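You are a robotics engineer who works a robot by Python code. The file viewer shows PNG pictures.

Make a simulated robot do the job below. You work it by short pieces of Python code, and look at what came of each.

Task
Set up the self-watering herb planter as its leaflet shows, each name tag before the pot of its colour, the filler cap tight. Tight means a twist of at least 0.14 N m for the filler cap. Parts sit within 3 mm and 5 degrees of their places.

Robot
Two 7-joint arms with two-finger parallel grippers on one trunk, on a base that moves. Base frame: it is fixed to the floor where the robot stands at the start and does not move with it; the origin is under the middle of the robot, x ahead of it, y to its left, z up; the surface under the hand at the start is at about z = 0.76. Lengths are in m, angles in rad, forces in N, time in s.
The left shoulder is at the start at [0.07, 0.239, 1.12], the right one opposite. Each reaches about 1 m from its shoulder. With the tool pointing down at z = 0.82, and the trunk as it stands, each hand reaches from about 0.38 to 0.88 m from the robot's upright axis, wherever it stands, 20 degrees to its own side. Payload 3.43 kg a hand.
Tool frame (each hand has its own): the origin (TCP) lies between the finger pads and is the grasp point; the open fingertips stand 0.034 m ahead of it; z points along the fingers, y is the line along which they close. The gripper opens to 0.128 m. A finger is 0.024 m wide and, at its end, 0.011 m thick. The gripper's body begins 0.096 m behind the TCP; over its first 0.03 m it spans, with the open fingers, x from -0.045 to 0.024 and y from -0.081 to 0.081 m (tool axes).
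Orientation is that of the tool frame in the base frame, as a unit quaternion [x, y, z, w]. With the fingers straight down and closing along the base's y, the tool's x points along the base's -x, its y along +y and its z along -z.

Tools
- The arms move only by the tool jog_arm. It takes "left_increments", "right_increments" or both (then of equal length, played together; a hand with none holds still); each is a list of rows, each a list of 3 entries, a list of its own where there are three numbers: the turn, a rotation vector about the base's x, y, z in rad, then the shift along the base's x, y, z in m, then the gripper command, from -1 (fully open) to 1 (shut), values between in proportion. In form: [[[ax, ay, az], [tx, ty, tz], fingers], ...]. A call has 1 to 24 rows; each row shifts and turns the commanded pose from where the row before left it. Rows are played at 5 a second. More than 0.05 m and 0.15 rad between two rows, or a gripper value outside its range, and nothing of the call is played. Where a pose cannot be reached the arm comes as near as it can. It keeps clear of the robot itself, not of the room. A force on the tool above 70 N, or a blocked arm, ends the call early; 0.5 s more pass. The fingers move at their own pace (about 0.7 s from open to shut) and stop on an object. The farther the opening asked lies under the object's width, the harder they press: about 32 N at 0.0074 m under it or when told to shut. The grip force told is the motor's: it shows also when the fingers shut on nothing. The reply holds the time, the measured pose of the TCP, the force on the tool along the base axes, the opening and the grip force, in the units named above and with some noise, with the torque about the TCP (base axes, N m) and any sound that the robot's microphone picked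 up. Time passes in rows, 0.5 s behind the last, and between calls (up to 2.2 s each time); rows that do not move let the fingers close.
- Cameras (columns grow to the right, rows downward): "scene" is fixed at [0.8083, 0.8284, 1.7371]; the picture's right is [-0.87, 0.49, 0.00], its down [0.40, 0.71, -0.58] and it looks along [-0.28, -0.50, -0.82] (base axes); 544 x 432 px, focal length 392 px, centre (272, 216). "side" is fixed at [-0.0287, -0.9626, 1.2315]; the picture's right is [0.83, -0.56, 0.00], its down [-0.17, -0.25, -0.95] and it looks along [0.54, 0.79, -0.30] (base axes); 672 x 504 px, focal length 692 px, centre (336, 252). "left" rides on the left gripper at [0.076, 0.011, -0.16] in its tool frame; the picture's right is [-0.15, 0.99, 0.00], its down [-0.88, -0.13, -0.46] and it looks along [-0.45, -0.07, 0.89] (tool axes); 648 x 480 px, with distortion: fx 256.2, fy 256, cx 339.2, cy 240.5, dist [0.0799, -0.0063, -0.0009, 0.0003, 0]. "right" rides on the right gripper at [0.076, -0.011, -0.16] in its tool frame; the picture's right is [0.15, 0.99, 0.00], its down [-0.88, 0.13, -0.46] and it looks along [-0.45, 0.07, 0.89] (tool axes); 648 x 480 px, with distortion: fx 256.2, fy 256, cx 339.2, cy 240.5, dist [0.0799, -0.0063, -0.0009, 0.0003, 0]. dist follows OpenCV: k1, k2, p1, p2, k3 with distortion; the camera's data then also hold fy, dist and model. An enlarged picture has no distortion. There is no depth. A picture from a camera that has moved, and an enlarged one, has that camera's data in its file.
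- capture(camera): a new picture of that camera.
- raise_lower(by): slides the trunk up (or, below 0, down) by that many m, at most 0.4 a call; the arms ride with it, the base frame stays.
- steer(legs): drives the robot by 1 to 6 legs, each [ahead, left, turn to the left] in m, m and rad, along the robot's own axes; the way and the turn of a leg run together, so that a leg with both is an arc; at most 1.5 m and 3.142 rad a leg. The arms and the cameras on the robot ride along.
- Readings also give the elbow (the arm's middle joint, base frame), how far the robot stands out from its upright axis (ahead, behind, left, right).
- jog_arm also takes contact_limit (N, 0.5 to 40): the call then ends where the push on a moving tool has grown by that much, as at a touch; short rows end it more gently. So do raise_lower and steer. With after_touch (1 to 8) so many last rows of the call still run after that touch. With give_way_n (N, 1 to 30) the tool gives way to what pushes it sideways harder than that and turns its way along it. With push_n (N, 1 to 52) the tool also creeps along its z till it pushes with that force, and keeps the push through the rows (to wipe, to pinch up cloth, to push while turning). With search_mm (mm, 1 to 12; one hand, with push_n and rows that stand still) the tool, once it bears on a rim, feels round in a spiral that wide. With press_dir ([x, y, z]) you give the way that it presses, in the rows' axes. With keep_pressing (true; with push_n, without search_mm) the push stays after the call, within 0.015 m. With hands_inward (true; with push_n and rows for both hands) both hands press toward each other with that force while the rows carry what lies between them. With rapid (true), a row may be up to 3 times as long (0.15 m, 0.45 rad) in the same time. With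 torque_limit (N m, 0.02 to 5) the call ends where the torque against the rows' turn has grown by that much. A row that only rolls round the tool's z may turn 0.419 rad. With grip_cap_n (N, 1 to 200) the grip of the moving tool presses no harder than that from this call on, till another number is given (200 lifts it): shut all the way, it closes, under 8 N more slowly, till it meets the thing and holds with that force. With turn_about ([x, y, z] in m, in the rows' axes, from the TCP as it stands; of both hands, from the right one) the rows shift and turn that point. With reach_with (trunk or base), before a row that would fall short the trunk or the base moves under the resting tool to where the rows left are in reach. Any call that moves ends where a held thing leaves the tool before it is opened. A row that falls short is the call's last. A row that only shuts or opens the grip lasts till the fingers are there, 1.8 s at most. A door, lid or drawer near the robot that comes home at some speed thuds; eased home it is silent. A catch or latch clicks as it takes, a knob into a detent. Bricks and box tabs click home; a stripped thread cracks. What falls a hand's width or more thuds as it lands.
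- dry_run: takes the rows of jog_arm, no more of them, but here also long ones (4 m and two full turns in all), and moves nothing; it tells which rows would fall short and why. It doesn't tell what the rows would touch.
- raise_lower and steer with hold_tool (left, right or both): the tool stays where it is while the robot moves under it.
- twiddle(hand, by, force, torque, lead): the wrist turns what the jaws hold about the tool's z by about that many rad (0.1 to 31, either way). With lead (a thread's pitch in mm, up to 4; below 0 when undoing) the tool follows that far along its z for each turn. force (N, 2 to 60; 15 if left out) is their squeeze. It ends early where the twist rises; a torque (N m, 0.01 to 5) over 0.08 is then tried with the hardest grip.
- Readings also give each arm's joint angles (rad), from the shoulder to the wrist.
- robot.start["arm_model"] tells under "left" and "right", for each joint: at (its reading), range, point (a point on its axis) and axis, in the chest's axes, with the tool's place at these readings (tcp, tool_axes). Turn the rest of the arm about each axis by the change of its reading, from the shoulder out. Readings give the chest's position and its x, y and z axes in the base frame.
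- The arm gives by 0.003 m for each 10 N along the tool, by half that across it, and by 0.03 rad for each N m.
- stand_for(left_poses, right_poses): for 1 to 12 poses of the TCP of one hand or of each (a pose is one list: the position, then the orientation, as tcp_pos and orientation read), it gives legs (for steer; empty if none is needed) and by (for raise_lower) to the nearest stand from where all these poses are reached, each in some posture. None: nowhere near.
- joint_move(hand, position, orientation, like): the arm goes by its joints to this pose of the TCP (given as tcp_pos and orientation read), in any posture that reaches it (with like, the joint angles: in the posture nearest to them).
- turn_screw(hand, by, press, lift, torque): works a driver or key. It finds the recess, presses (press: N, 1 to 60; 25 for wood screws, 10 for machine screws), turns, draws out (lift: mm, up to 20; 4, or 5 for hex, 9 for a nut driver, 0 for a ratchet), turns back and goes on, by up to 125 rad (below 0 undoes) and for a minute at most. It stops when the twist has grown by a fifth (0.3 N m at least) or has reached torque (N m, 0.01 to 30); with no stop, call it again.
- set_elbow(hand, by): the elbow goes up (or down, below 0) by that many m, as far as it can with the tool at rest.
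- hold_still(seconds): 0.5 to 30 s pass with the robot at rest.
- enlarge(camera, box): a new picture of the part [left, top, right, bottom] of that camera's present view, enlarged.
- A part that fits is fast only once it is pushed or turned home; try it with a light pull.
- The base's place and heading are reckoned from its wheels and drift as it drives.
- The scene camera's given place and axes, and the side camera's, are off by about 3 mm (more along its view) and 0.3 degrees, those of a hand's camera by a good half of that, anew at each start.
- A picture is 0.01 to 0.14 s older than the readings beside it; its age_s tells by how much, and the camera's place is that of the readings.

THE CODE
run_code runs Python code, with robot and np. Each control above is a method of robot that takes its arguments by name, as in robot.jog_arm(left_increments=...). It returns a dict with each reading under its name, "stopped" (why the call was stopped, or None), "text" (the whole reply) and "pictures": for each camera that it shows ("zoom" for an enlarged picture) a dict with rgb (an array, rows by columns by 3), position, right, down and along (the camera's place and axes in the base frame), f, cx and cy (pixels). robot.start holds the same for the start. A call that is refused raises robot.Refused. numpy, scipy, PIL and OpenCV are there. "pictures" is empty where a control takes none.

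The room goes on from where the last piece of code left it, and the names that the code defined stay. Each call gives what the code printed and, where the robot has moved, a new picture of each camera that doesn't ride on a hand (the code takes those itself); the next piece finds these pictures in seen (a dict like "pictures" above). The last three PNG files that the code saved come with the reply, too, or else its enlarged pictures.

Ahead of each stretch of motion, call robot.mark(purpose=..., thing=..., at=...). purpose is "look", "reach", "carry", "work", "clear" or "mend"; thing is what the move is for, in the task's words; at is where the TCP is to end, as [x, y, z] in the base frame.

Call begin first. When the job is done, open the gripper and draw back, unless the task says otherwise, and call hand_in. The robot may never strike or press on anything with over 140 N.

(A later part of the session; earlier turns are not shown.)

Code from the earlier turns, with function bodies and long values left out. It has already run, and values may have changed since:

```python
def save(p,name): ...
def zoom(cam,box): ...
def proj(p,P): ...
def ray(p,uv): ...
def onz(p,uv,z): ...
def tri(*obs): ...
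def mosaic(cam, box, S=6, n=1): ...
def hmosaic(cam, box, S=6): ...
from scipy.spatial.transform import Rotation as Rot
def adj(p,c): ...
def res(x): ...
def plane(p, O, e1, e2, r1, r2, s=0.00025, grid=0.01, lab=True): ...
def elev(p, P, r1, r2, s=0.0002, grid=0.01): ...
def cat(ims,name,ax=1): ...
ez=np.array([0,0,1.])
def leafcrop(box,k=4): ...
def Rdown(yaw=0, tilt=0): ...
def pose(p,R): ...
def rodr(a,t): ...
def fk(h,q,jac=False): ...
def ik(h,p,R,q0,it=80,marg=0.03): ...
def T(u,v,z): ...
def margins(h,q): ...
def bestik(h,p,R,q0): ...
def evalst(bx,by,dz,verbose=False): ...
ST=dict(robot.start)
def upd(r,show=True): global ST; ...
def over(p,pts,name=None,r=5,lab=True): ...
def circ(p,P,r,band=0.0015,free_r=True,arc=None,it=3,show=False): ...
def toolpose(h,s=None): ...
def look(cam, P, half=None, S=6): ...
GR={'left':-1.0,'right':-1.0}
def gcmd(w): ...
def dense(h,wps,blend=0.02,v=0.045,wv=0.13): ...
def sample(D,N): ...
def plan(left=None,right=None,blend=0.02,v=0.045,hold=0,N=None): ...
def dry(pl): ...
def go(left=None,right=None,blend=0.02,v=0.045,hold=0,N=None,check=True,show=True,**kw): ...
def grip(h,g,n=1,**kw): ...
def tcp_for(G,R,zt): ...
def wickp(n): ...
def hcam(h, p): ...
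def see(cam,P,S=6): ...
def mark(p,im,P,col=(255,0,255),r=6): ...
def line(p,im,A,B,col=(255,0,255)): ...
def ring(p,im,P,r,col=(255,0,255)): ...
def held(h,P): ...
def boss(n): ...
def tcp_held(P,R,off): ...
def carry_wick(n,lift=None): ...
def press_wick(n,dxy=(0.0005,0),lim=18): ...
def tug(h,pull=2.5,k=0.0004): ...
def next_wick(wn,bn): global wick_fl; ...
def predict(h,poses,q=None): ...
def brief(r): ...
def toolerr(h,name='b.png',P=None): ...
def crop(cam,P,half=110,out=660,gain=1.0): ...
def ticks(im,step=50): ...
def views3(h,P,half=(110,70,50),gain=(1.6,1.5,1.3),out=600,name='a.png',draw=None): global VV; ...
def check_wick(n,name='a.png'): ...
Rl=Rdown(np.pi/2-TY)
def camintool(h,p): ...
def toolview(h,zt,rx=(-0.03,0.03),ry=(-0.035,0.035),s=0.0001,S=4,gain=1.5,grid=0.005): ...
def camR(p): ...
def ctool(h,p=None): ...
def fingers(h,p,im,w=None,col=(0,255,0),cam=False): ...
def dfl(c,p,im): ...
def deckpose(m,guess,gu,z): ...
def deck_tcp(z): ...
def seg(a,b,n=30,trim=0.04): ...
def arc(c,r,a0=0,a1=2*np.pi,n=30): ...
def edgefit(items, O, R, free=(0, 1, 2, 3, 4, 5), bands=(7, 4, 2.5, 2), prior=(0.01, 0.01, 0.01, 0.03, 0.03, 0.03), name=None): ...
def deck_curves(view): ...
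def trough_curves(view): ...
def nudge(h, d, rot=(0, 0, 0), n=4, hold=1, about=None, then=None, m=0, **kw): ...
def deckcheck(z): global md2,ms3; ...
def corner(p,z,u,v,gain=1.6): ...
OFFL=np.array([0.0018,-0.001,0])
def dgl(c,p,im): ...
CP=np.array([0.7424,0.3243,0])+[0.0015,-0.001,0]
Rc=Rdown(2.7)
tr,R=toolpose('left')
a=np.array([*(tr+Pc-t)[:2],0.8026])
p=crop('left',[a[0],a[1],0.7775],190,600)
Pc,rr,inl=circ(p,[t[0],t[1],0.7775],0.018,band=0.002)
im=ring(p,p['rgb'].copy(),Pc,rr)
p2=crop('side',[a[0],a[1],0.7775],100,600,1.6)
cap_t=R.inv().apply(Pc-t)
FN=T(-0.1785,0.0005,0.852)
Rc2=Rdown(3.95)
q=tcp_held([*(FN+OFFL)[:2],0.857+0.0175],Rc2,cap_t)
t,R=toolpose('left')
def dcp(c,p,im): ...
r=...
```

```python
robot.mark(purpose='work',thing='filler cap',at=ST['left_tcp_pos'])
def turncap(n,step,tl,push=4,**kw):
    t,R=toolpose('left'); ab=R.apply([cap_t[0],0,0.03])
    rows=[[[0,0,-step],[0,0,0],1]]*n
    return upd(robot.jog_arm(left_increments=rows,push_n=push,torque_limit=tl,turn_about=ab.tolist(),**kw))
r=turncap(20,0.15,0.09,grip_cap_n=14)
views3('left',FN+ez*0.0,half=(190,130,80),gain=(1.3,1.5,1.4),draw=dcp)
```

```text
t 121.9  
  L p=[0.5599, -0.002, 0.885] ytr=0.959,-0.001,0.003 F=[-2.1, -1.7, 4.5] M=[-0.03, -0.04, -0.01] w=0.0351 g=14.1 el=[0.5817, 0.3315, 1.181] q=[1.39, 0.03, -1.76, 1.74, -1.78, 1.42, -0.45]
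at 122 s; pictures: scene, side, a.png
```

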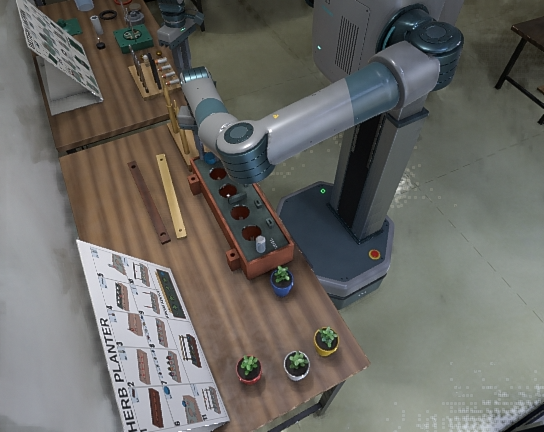

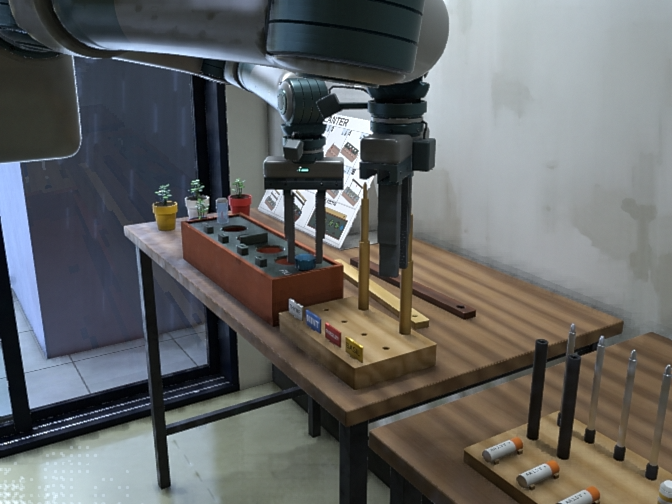

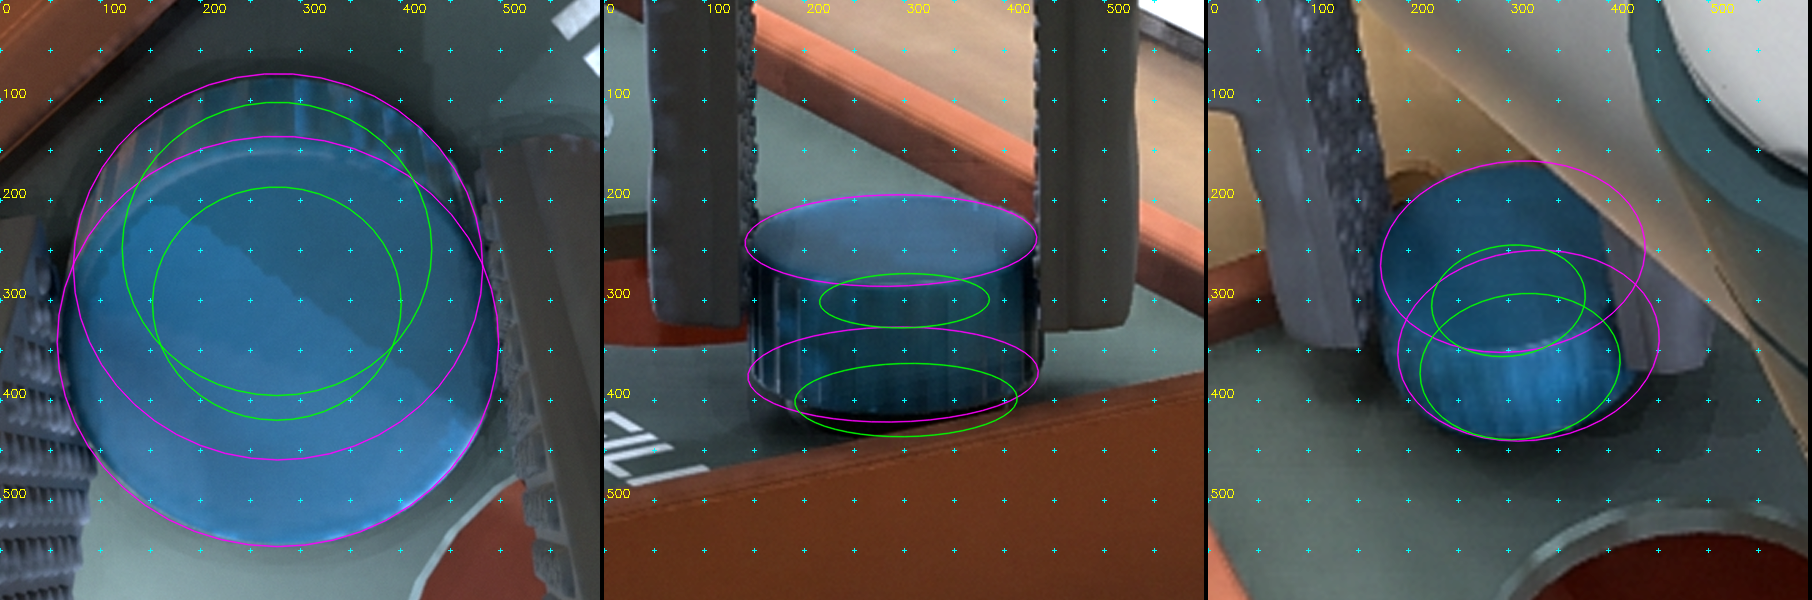

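```python
r=turncap(24,0.095,0.10)
views3('left',FN+ez*0.0,half=(190,130,80),gain=(1.3,1.5,1.4),draw=dcp)
```

```text
t 127.3  
  L p=[0.5608, -0.0019, 0.8834] ytr=-1.324,0.000,0.003 F=[-0.2, 0.9, 3.1] M=[-0.03, 0.0, 0.01] w=0.0351 g=13.8 el=[0.5868, 0.323, 1.2268] q=[1.49, 0.0, -1.88, 1.74, -1.71, 1.28, -2.7]
at 127 s; pictures: scene, side, a.png
```

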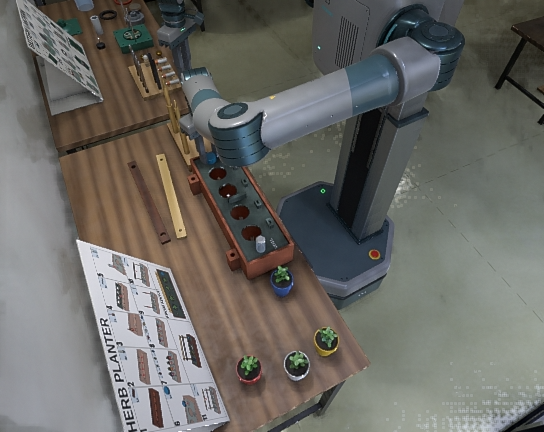

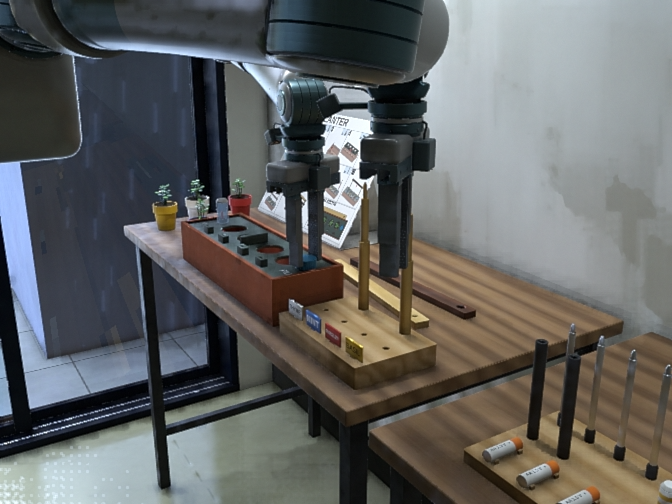

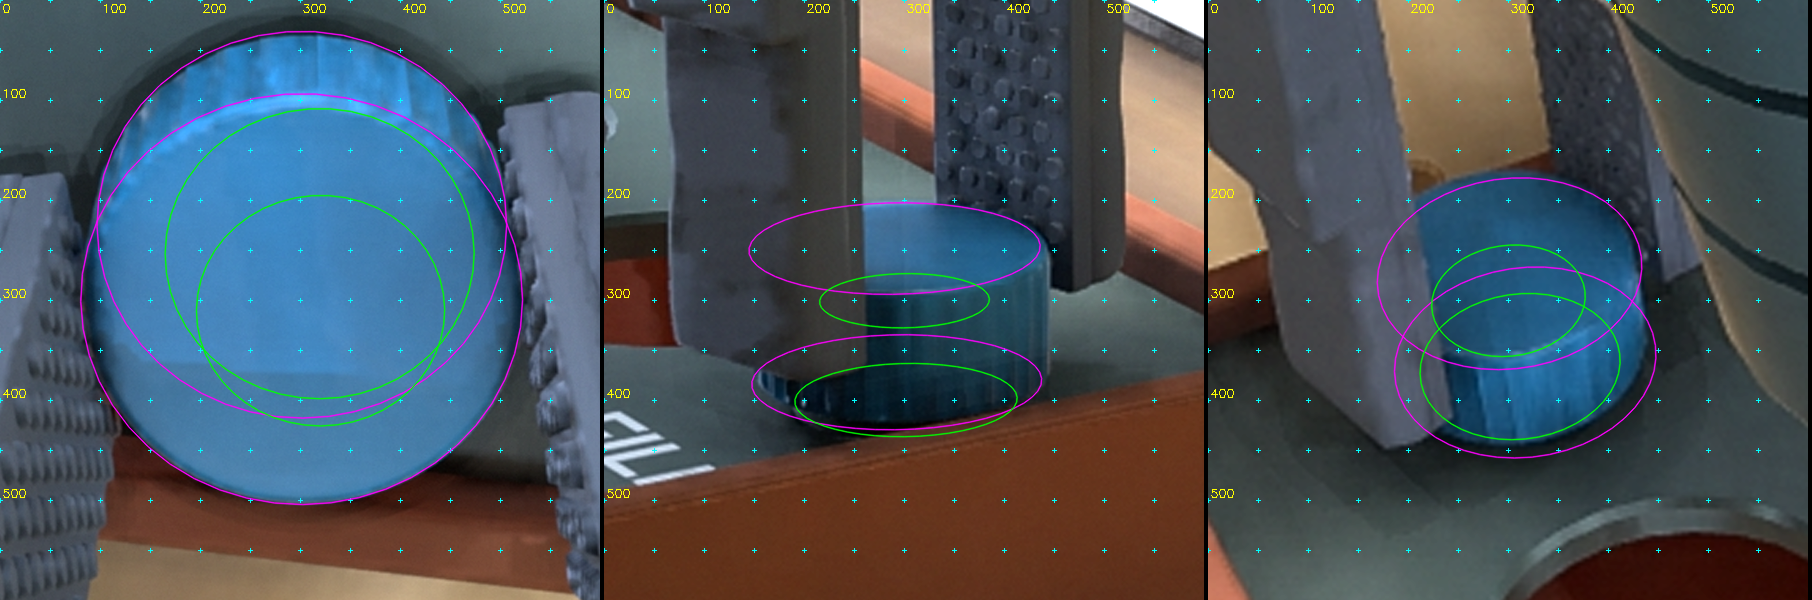

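```python
g=gcmd(0.047)
rows=[[[0,0,0],[0,0,0.002],g],[[0,0,0],[0,0,0],g]]+[[[0,0,0.2],[0,0,0],g]]+[[[0,0,0.4],[0,0,0],g]]*8+[[[0,0,0.2],[0,0,0],g]]+[[[0,0,0],[0,0,0],g]]
r=upd(robot.jog_arm(left_increments=rows)); GR['left']=g
p=crop('left',[*toolpose('left')[0][:2],0.859],190,600); t,R=ctool('left',p)
Pc,rr,inl=circ(p,[t[0],t[1],0.859],0.018,band=0.002); print(Pc-t,rr,inl); im=ring(p,p['rgb'].copy(),Pc,rr); fingers('left',p,im,cam=True)
p2=crop('side',FN,130,600,1.6); cat([im,ticks(p2['rgb'])],'b.png')
```

```text
t 130.3  
  L p=[0.5613, -0.0014, 0.8857] ytr=2.277,0.006,0.007 F=[0.4, 0.5, 0.9] M=[-0.02, -0.03, -0.01] w=0.0471 g=0.0 el=[0.5705, 0.34, 1.1424] q=[1.28, 0.04, -1.64, 1.73, -1.86, 1.54, 0.84]
[-0.     -0.0004 -0.0249] 0.01794693408323879 0.8
at 130 s; pictures: scene, side, b.png
```

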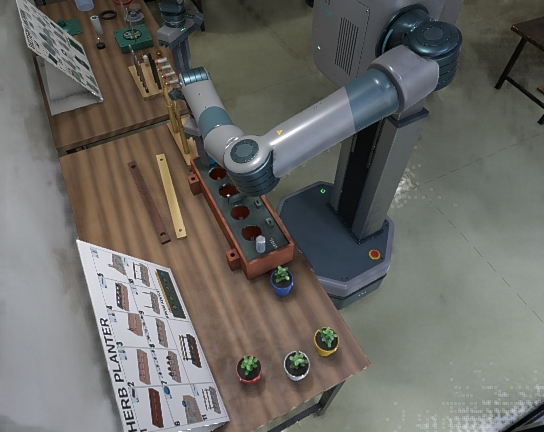

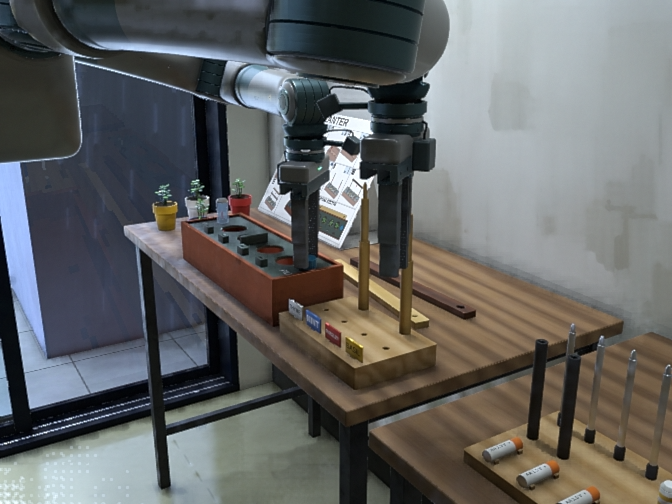

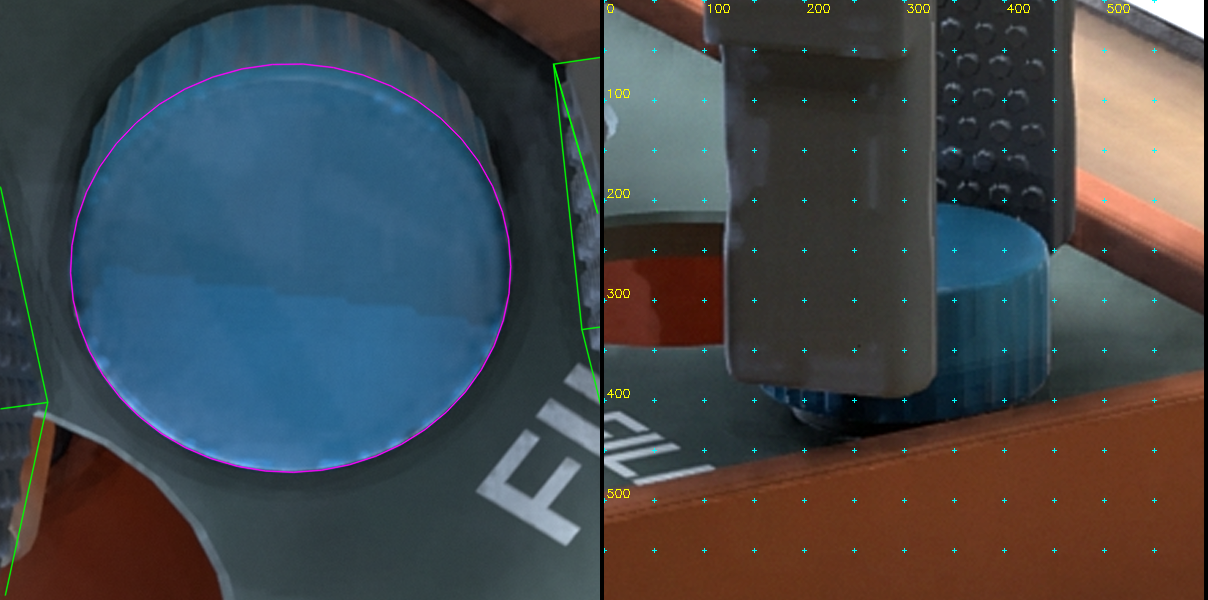

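```python
cap_t=R.inv().apply(Pc-t); print(cap_t); cap_t[1]=0
r=grip('left',1.0,grip_cap_n=16)
r=turncap(24,0.095,0.10)
views3('left',FN+ez*0.0,half=(190,130,80),gain=(1.3,1.5,1.4),draw=dcp)
```

```text
[0.0003 0.     0.0249]
t 131.3  
  L p=[0.5611, -0.0011, 0.8857] ytr=2.279,0.005,0.009 F=[-0.3, 0.2, 0.6] M=[-0.01, -0.01, 0.0] w=0.0353 g=15.3 el=[0.5731, 0.3399, 1.1443] q=[1.28, 0.04, -1.64, 1.74, -1.86, 1.53, 0.84]
t 137.0  
  L p=[0.5598, -0.0007, 0.884] ytr=-0.006,-0.000,0.012 F=[-2.0, 2.5, 3.0] M=[0.12, 0.13, 0.02] w=0.0353 g=15.1 el=[0.5847, 0.3276, 1.2005] q=[1.43, 0.02, -1.81, 1.73, -1.75, 1.36, -1.4]
at 137 s; pictures: scene, side, a.png
```

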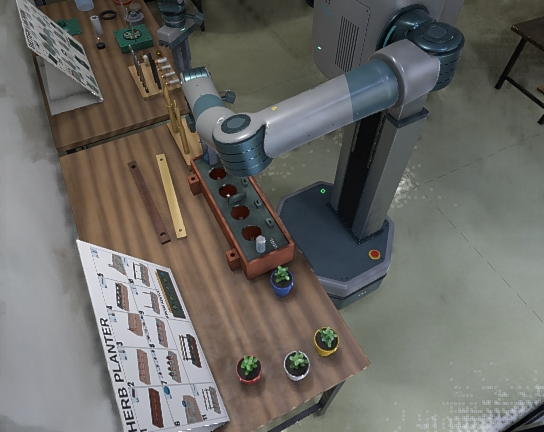

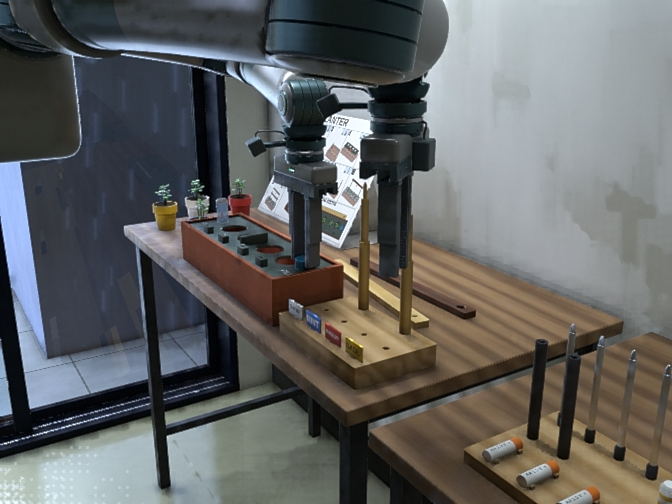

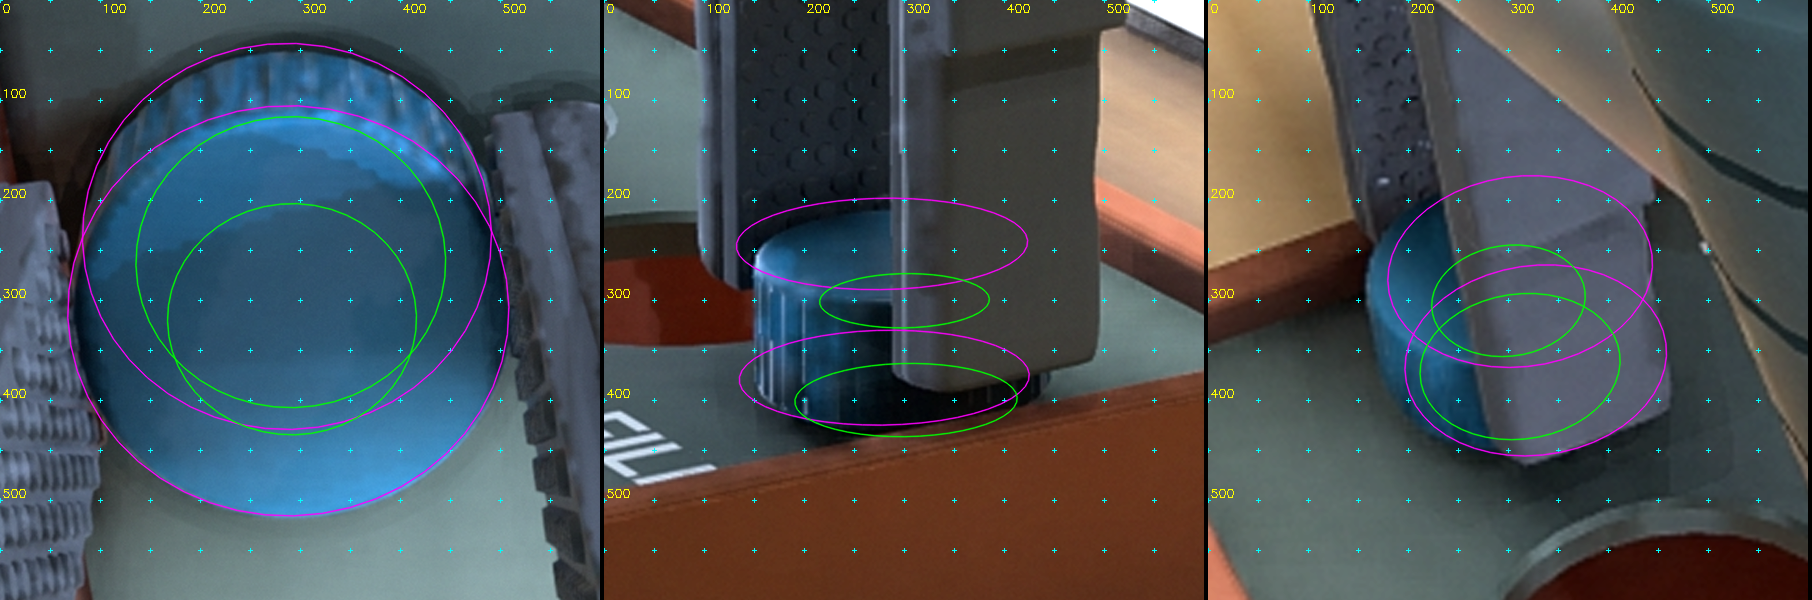

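```python
r=turncap(20,0.075,0.10)
views3('left',FN+ez*0.0,half=(190,130,80),gain=(1.3,1.5,1.4),draw=dcp)
```

```text
t 141.6  
  L p=[0.5614, -0.0011, 0.8836] ytr=-1.500,0.000,0.003 F=[-0.7, 3.2, 5.8] M=[0.1, -0.09, 0.01] w=0.0353 g=15.4 el=[0.5867, 0.3196, 1.2233] q=[1.49, 0.0, -1.89, 1.74, -1.71, 1.27, -2.88]
at 142 s; pictures: scene, side, a.png
```

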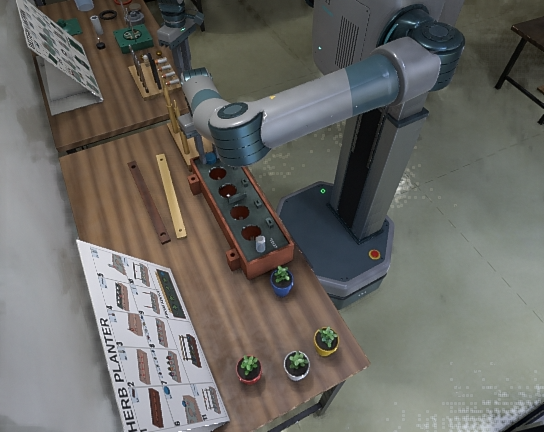

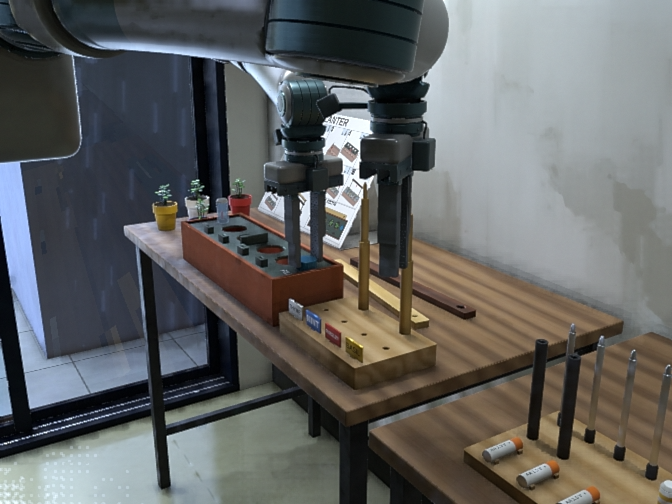

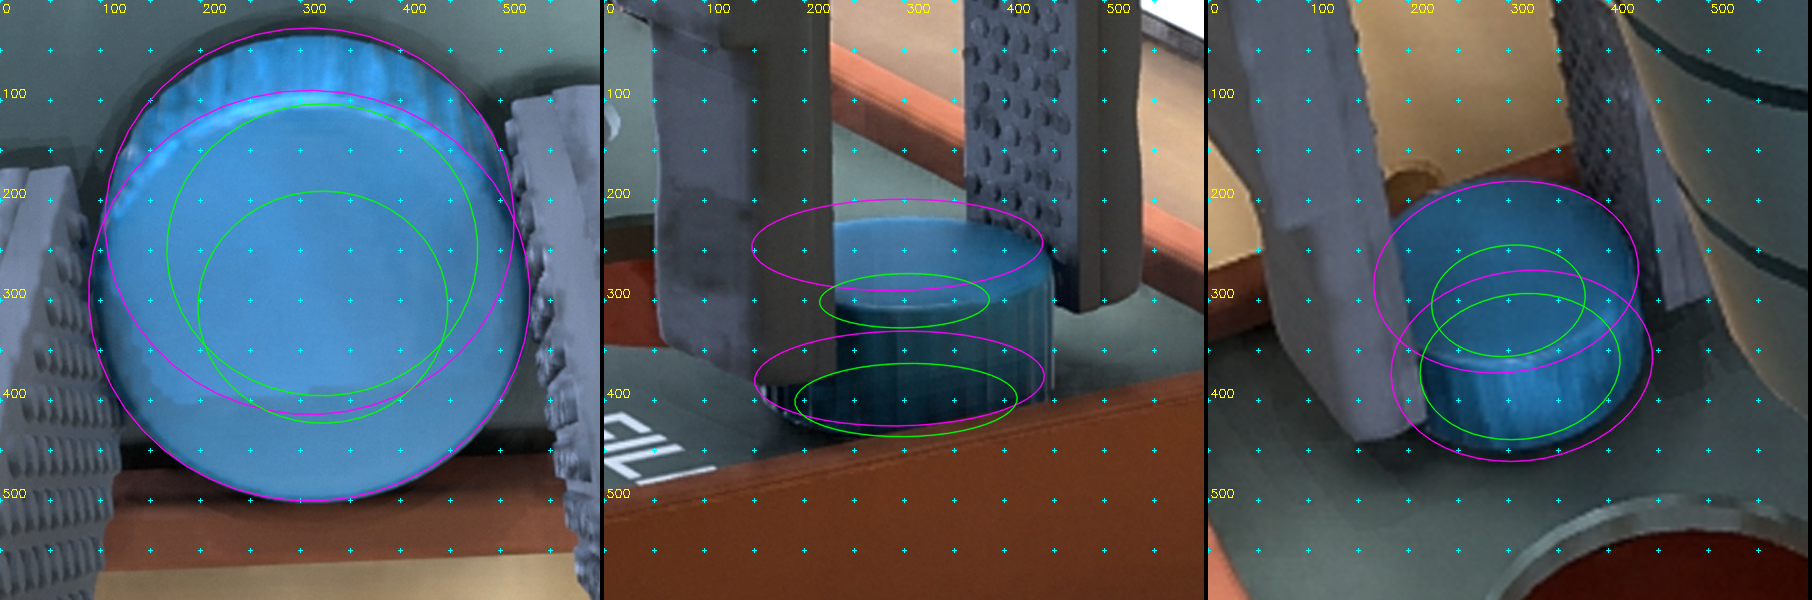

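```python
g=gcmd(0.047)
rows=[[[0,0,0],[0,0.0004,0.0018],g],[[0,0,0],[0,0,0],g]]+[[[0,0,0.2],[0,0,0],g]]+[[[0,0,0.4],[0,0,0],g]]*8+[[[0,0,0.2],[0,0,0],g]]+[[[0,0,0],[0,0,0],g]]
r=upd(robot.jog_arm(left_increments=rows)); GR['left']=g
p=crop('left',[*toolpose('left')[0][:2],0.858],190,600); t,R=ctool('left',p)
Pc,rr,inl=circ(p,[t[0],t[1],0.8575],0.018,band=0.002); print(Pc-t,rr,inl)
cap_t=R.inv().apply(Pc-t); print(cap_t); assert np.linalg.norm(cap_t[:2])<0.0013 and inl>0.5; cap_t[1]=0
r=grip('left',1.0,grip_cap_n=20)
r=turncap(24,0.05,0.10)
views3('left',FN+ez*0.0,half=(190,130,80),gain=(1.3,1.5,1.4),draw=dcp)
```

```text
t 144.7  
  L p=[0.5594, -0.003, 0.8824] ytr=2.092,0.008,0.009 F=[-0.7, 1.3, 0.1] M=[0.0, 0.01, 0.03] w=0.0471 g=0.1 el=[0.5711, 0.3346, 1.1415] q=[1.28, 0.04, -1.64, 1.73, -1.86, 1.54, 0.65]
[ 0.0012 -0.0015 -0.0241] 0.017862392134499253 0.7833333333333333
[ 0.0021 -0.0005  0.024 ]
Traceback (most recent call last):
  File "code55", line 7, in <module>
    cap_t=R.inv().apply(Pc-t); print(cap_t); assert np.linalg.norm(cap_t[:2])<0.0013 and inl>0.5; cap_t[1]=0
                                                    ^^^^^^^^^^^^^^^^^^^^^^^^^^^^^^^^^^^^^^^^^^^^
AssertionError
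at 145 s; pictures: scene, side, 434_zoom.png
```

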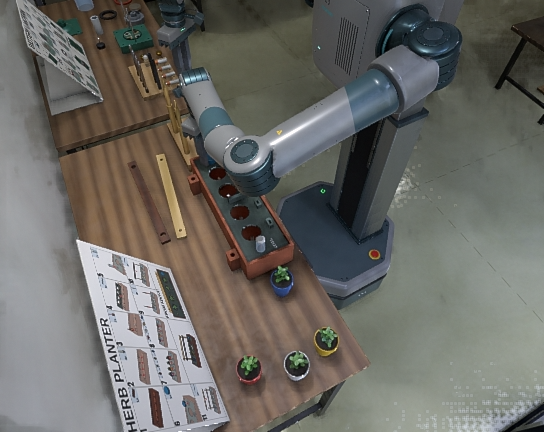

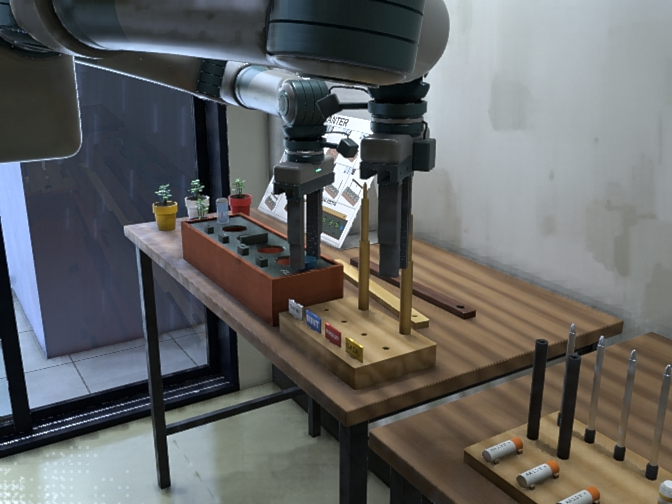

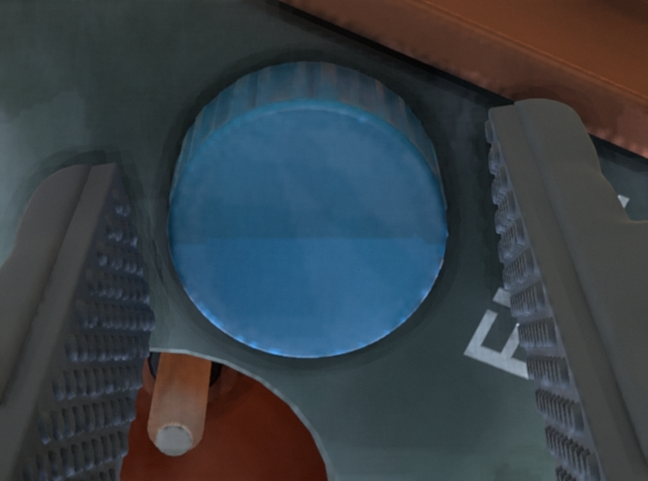

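```python
d=[0.0012,-0.0015,0.0008]
r=upd(robot.jog_arm(left_increments=[[[0,0,0],d,GR['left']],[[0,0,0],[0,0,0],GR['left']],[[0,0,0],[0,0,0],1]],grip_cap_n=20)); GR['left']=1.0
p=crop('left',[*toolpose('left')[0][:2],0.858],190,600); t,R=ctool('left',p)
Pc,rr,inl=circ(p,[t[0],t[1],0.8575],0.018,band=0.002); cap_t=R.inv().apply(Pc-t); print(cap_t,inl); cap_t[1]=0
r=turncap(24,0.05,0.10)
views3('left',FN+ez*0.0,half=(190,130,80),gain=(1.3,1.5,1.4),draw=dcp)
```

```text
t 145.9  
  L p=[0.5614, -0.0026, 0.882] ytr=2.094,0.005,0.003 F=[-0.3, 1.9, -0.7] M=[0.02, 0.0, -0.01] w=0.0348 g=18.1 el=[0.5707, 0.3339, 1.1434] q=[1.28, 0.04, -1.64, 1.73, -1.87, 1.54, 0.65]
[-0.      0.0002  0.0252] 0.7666666666666667
t 151.3  
  L p=[0.5596, -0.0034, 0.8831] ytr=0.898,0.005,0.006 F=[-1.1, 2.5, 2.7] M=[-0.03, -0.03, 0.04] w=0.0347 g=17.6 el=[0.5814, 0.33, 1.1748] q=[1.37, 0.02, -1.74, 1.73, -1.8, 1.44, -0.51]
at 151 s; pictures: scene, side, a.png
```

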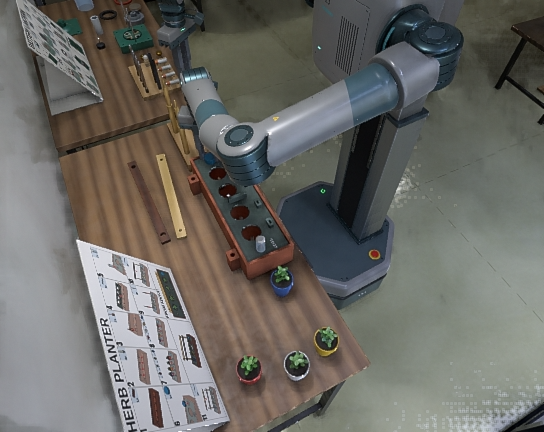

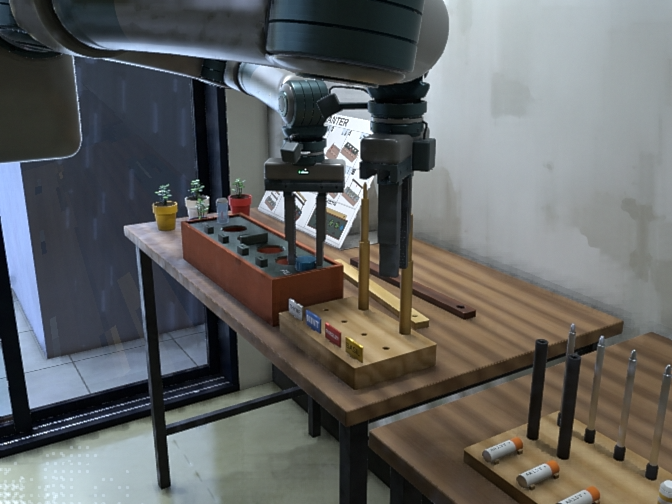

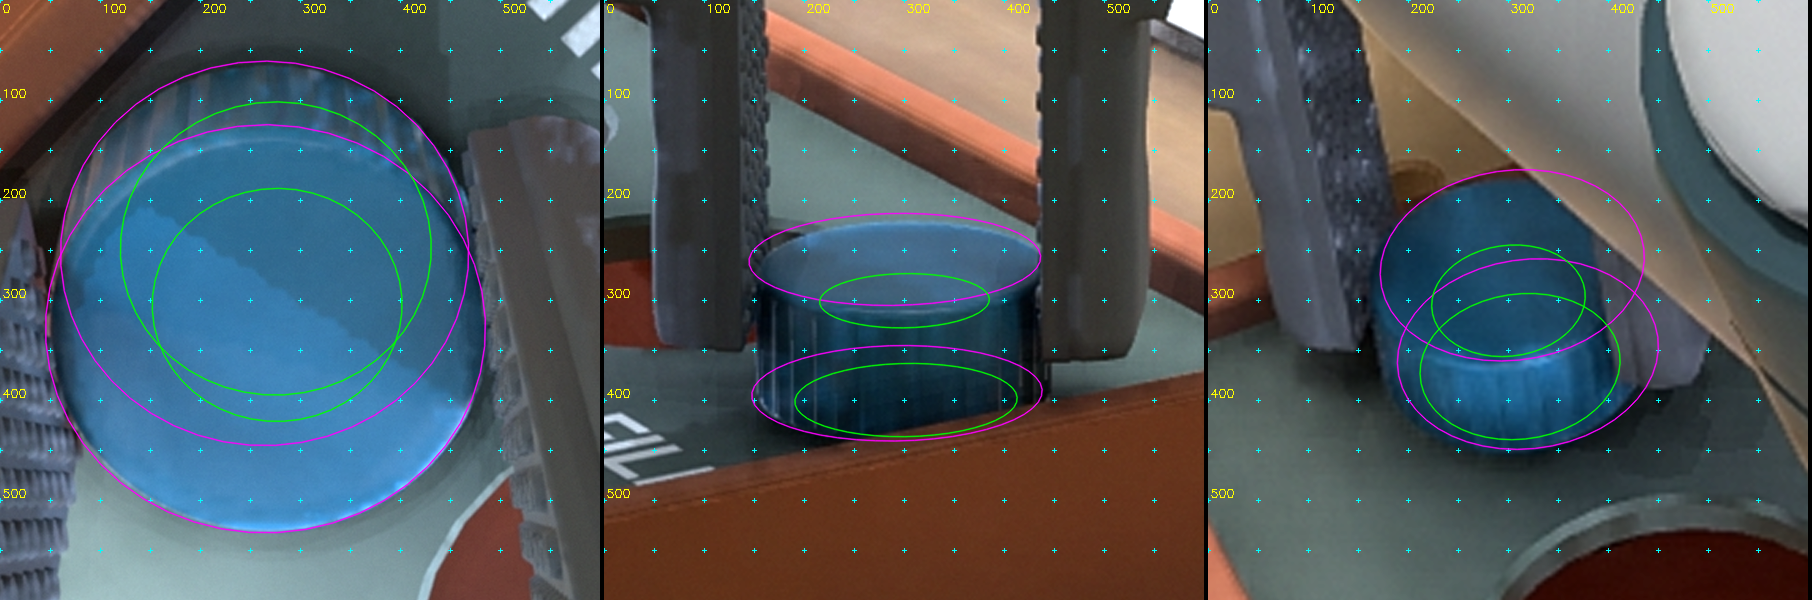

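```python
r=turncap(24,0.06,0.10)
views3('left',FN+ez*0.0,half=(190,130,80),gain=(1.3,1.5,1.4),draw=dcp)
```

```text
t 156.6  
  L p=[0.5591, -0.0033, 0.8806] ytr=-0.535,-0.001,0.010 F=[-1.0, 5.4, 5.4] M=[0.03, 0.1, 0.03] w=0.0348 g=17.6 el=[0.5852, 0.324, 1.2051] q=[1.45, 0.01, -1.84, 1.73, -1.75, 1.34, -1.92]
at 157 s; pictures: scene, side, a.png
```

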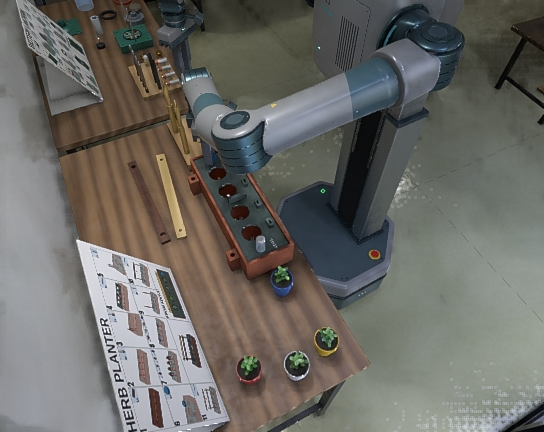

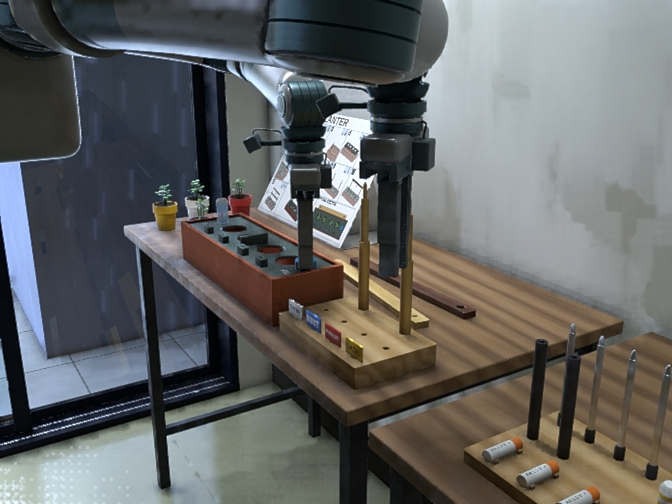

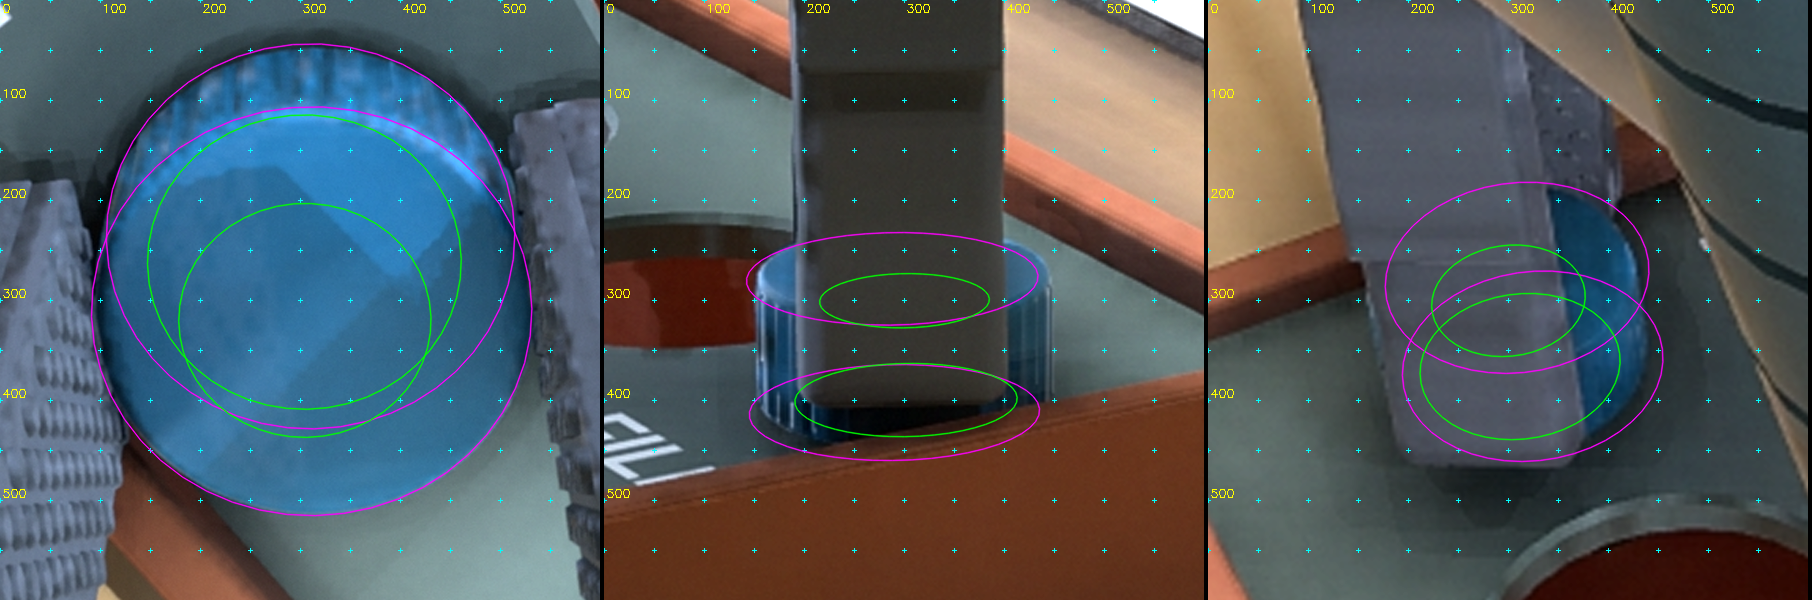

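```python
t,R=toolpose('left')
rows=[[[0,0,-0.05],[0,0.00018,0],1]]*4+[[[0,0,-0.05],[0,0,0],1]]*17
r=upd(robot.jog_arm(left_increments=rows,push_n=4,torque_limit=0.10))
views3('left',FN+ez*0.0,half=(190,130,80),gain=(1.3,1.5,1.4),draw=dcp)
```

```text
t 159.8 ['stopped in row 13 (left hand): the torque grew by the amount asked; the commanded pose is now the measured one'] STOPPED
  L p=[0.5596, -0.0029, 0.8802] ytr=-1.129,0.002,0.001 F=[-0.7, 1.0, 0.8] M=[0.04, -0.01, -0.13] w=0.0347 g=17.6 el=[0.5877, 0.3204, 1.2159] q=[1.47, 0.01, -1.87, 1.74, -1.73, 1.3, -2.51]
at 160 s; pictures: scene, side, a.png
```

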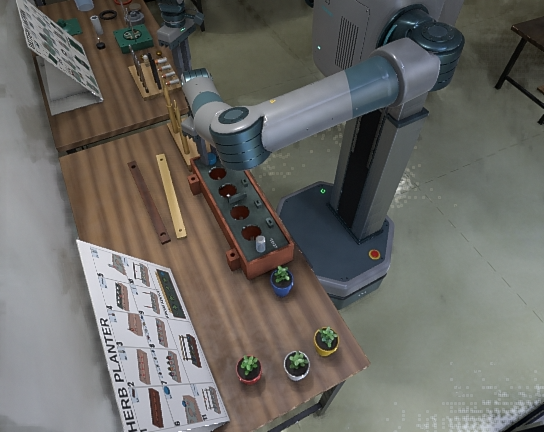

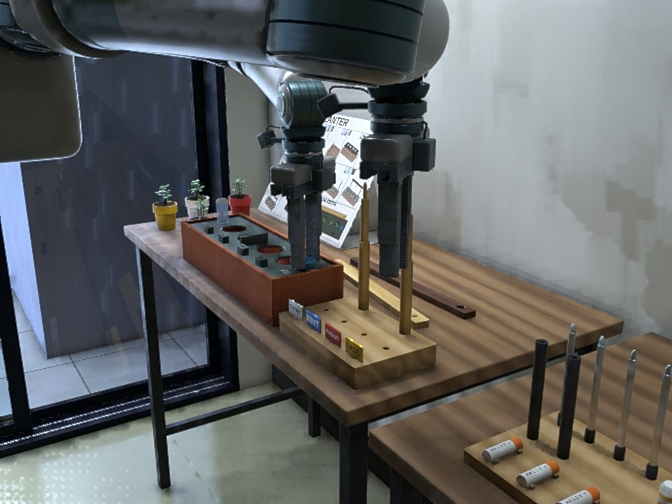

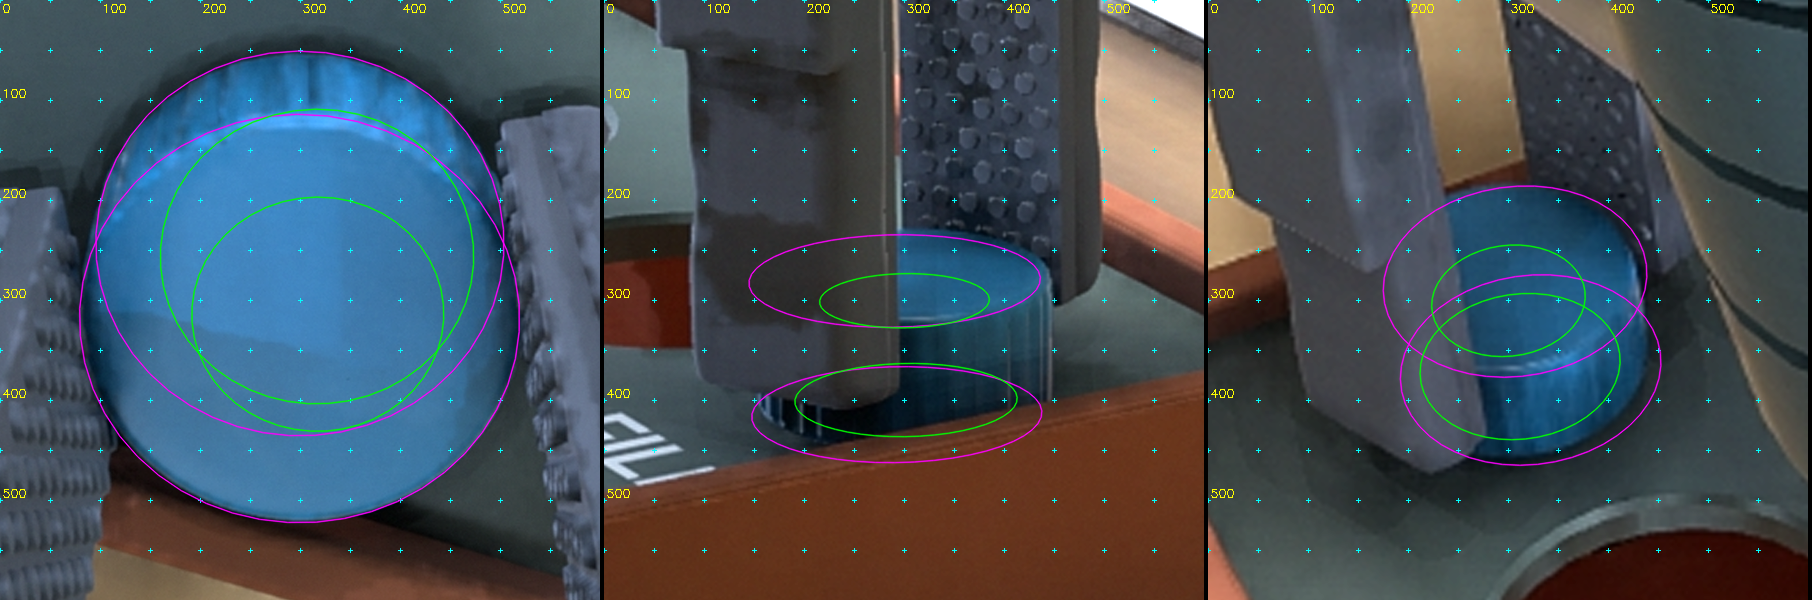

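```python
yaw_=lambda h:(toolpose(h)[1]*Rot.from_quat([0,1,0,0]).inv()).as_euler('ZYX')[0]
step=0.03
for i in range(6):
    r=upd(robot.jog_arm(left_increments=[[[0,0,-step/2],[0,0,0],1]]*2+[[[0,0,0],[0,0,0],1]]*3,grip_cap_n=24))
    mz=r['left_wrist_torque'][2]
    if mz>0.19 or r['stopped']: break
    step=0.03 if mz<0.15 else 0.02
views3('left',FN+ez*0.0,half=(190,130,80),gain=(1.3,1.5,1.4),draw=dcp)
```

```text
t 161.0  
  L p=[0.5595, -0.0029, 0.8802] ytr=-1.150,0.001,0.006 F=[-0.2, 1.6, 0.1] M=[0.01, 0.02, 0.18] w=0.0347 g=17.7 el=[0.5877, 0.3204, 1.2159] q=[1.47, 0.01, -1.87, 1.74, -1.73, 1.3, -2.52]
t 162.0  
  L p=[0.5596, -0.003, 0.8802] ytr=-1.162,-0.004,0.002 F=[-0.3, 1.9, 3.2] M=[0.06, 0.02, 0.16] w=0.0347 g=17.5 el=[0.5849, 0.3222, 1.2185] q=[1.48, 0.0, -1.87, 1.74, -1.73, 1.3, -2.54]
t 163.1  
  L p=[0.5596, -0.0031, 0.8802] ytr=-1.189,0.001,0.003 F=[0.2, 1.9, 0.6] M=[0.03, 0.04, 0.19] w=0.0347 g=17.4 el=[0.5846, 0.3236, 1.2175] q=[1.48, 0.01, -1.87, 1.74, -1.73, 1.29, -2.56]
t 164.2  
  L p=[0.5604, -0.0016, 0.8806] ytr=-1.211,0.001,0.006 F=[-0.7, 1.8, 0.4] M=[0.02, 0.11, 0.19] w=0.0347 g=17.6 el=[0.5846, 0.3236, 1.2175] q=[1.48, 0.01, -1.87, 1.74, -1.73, 1.29, -2.58]
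t 165.3  
  L p=[0.5604, -0.0016, 0.8806] ytr=-1.225,-0.001,0.004 F=[0.0, 1.7, 3.3] M=[0.04, 0.03, 0.21] w=0.0347 g=17.5 el=[0.5871, 0.3234, 1.2173] q=[1.48, 0.0, -1.87, 1.74, -1.73, 1.29, -2.6]
at 165 s; pictures: scene, side, a.png
```

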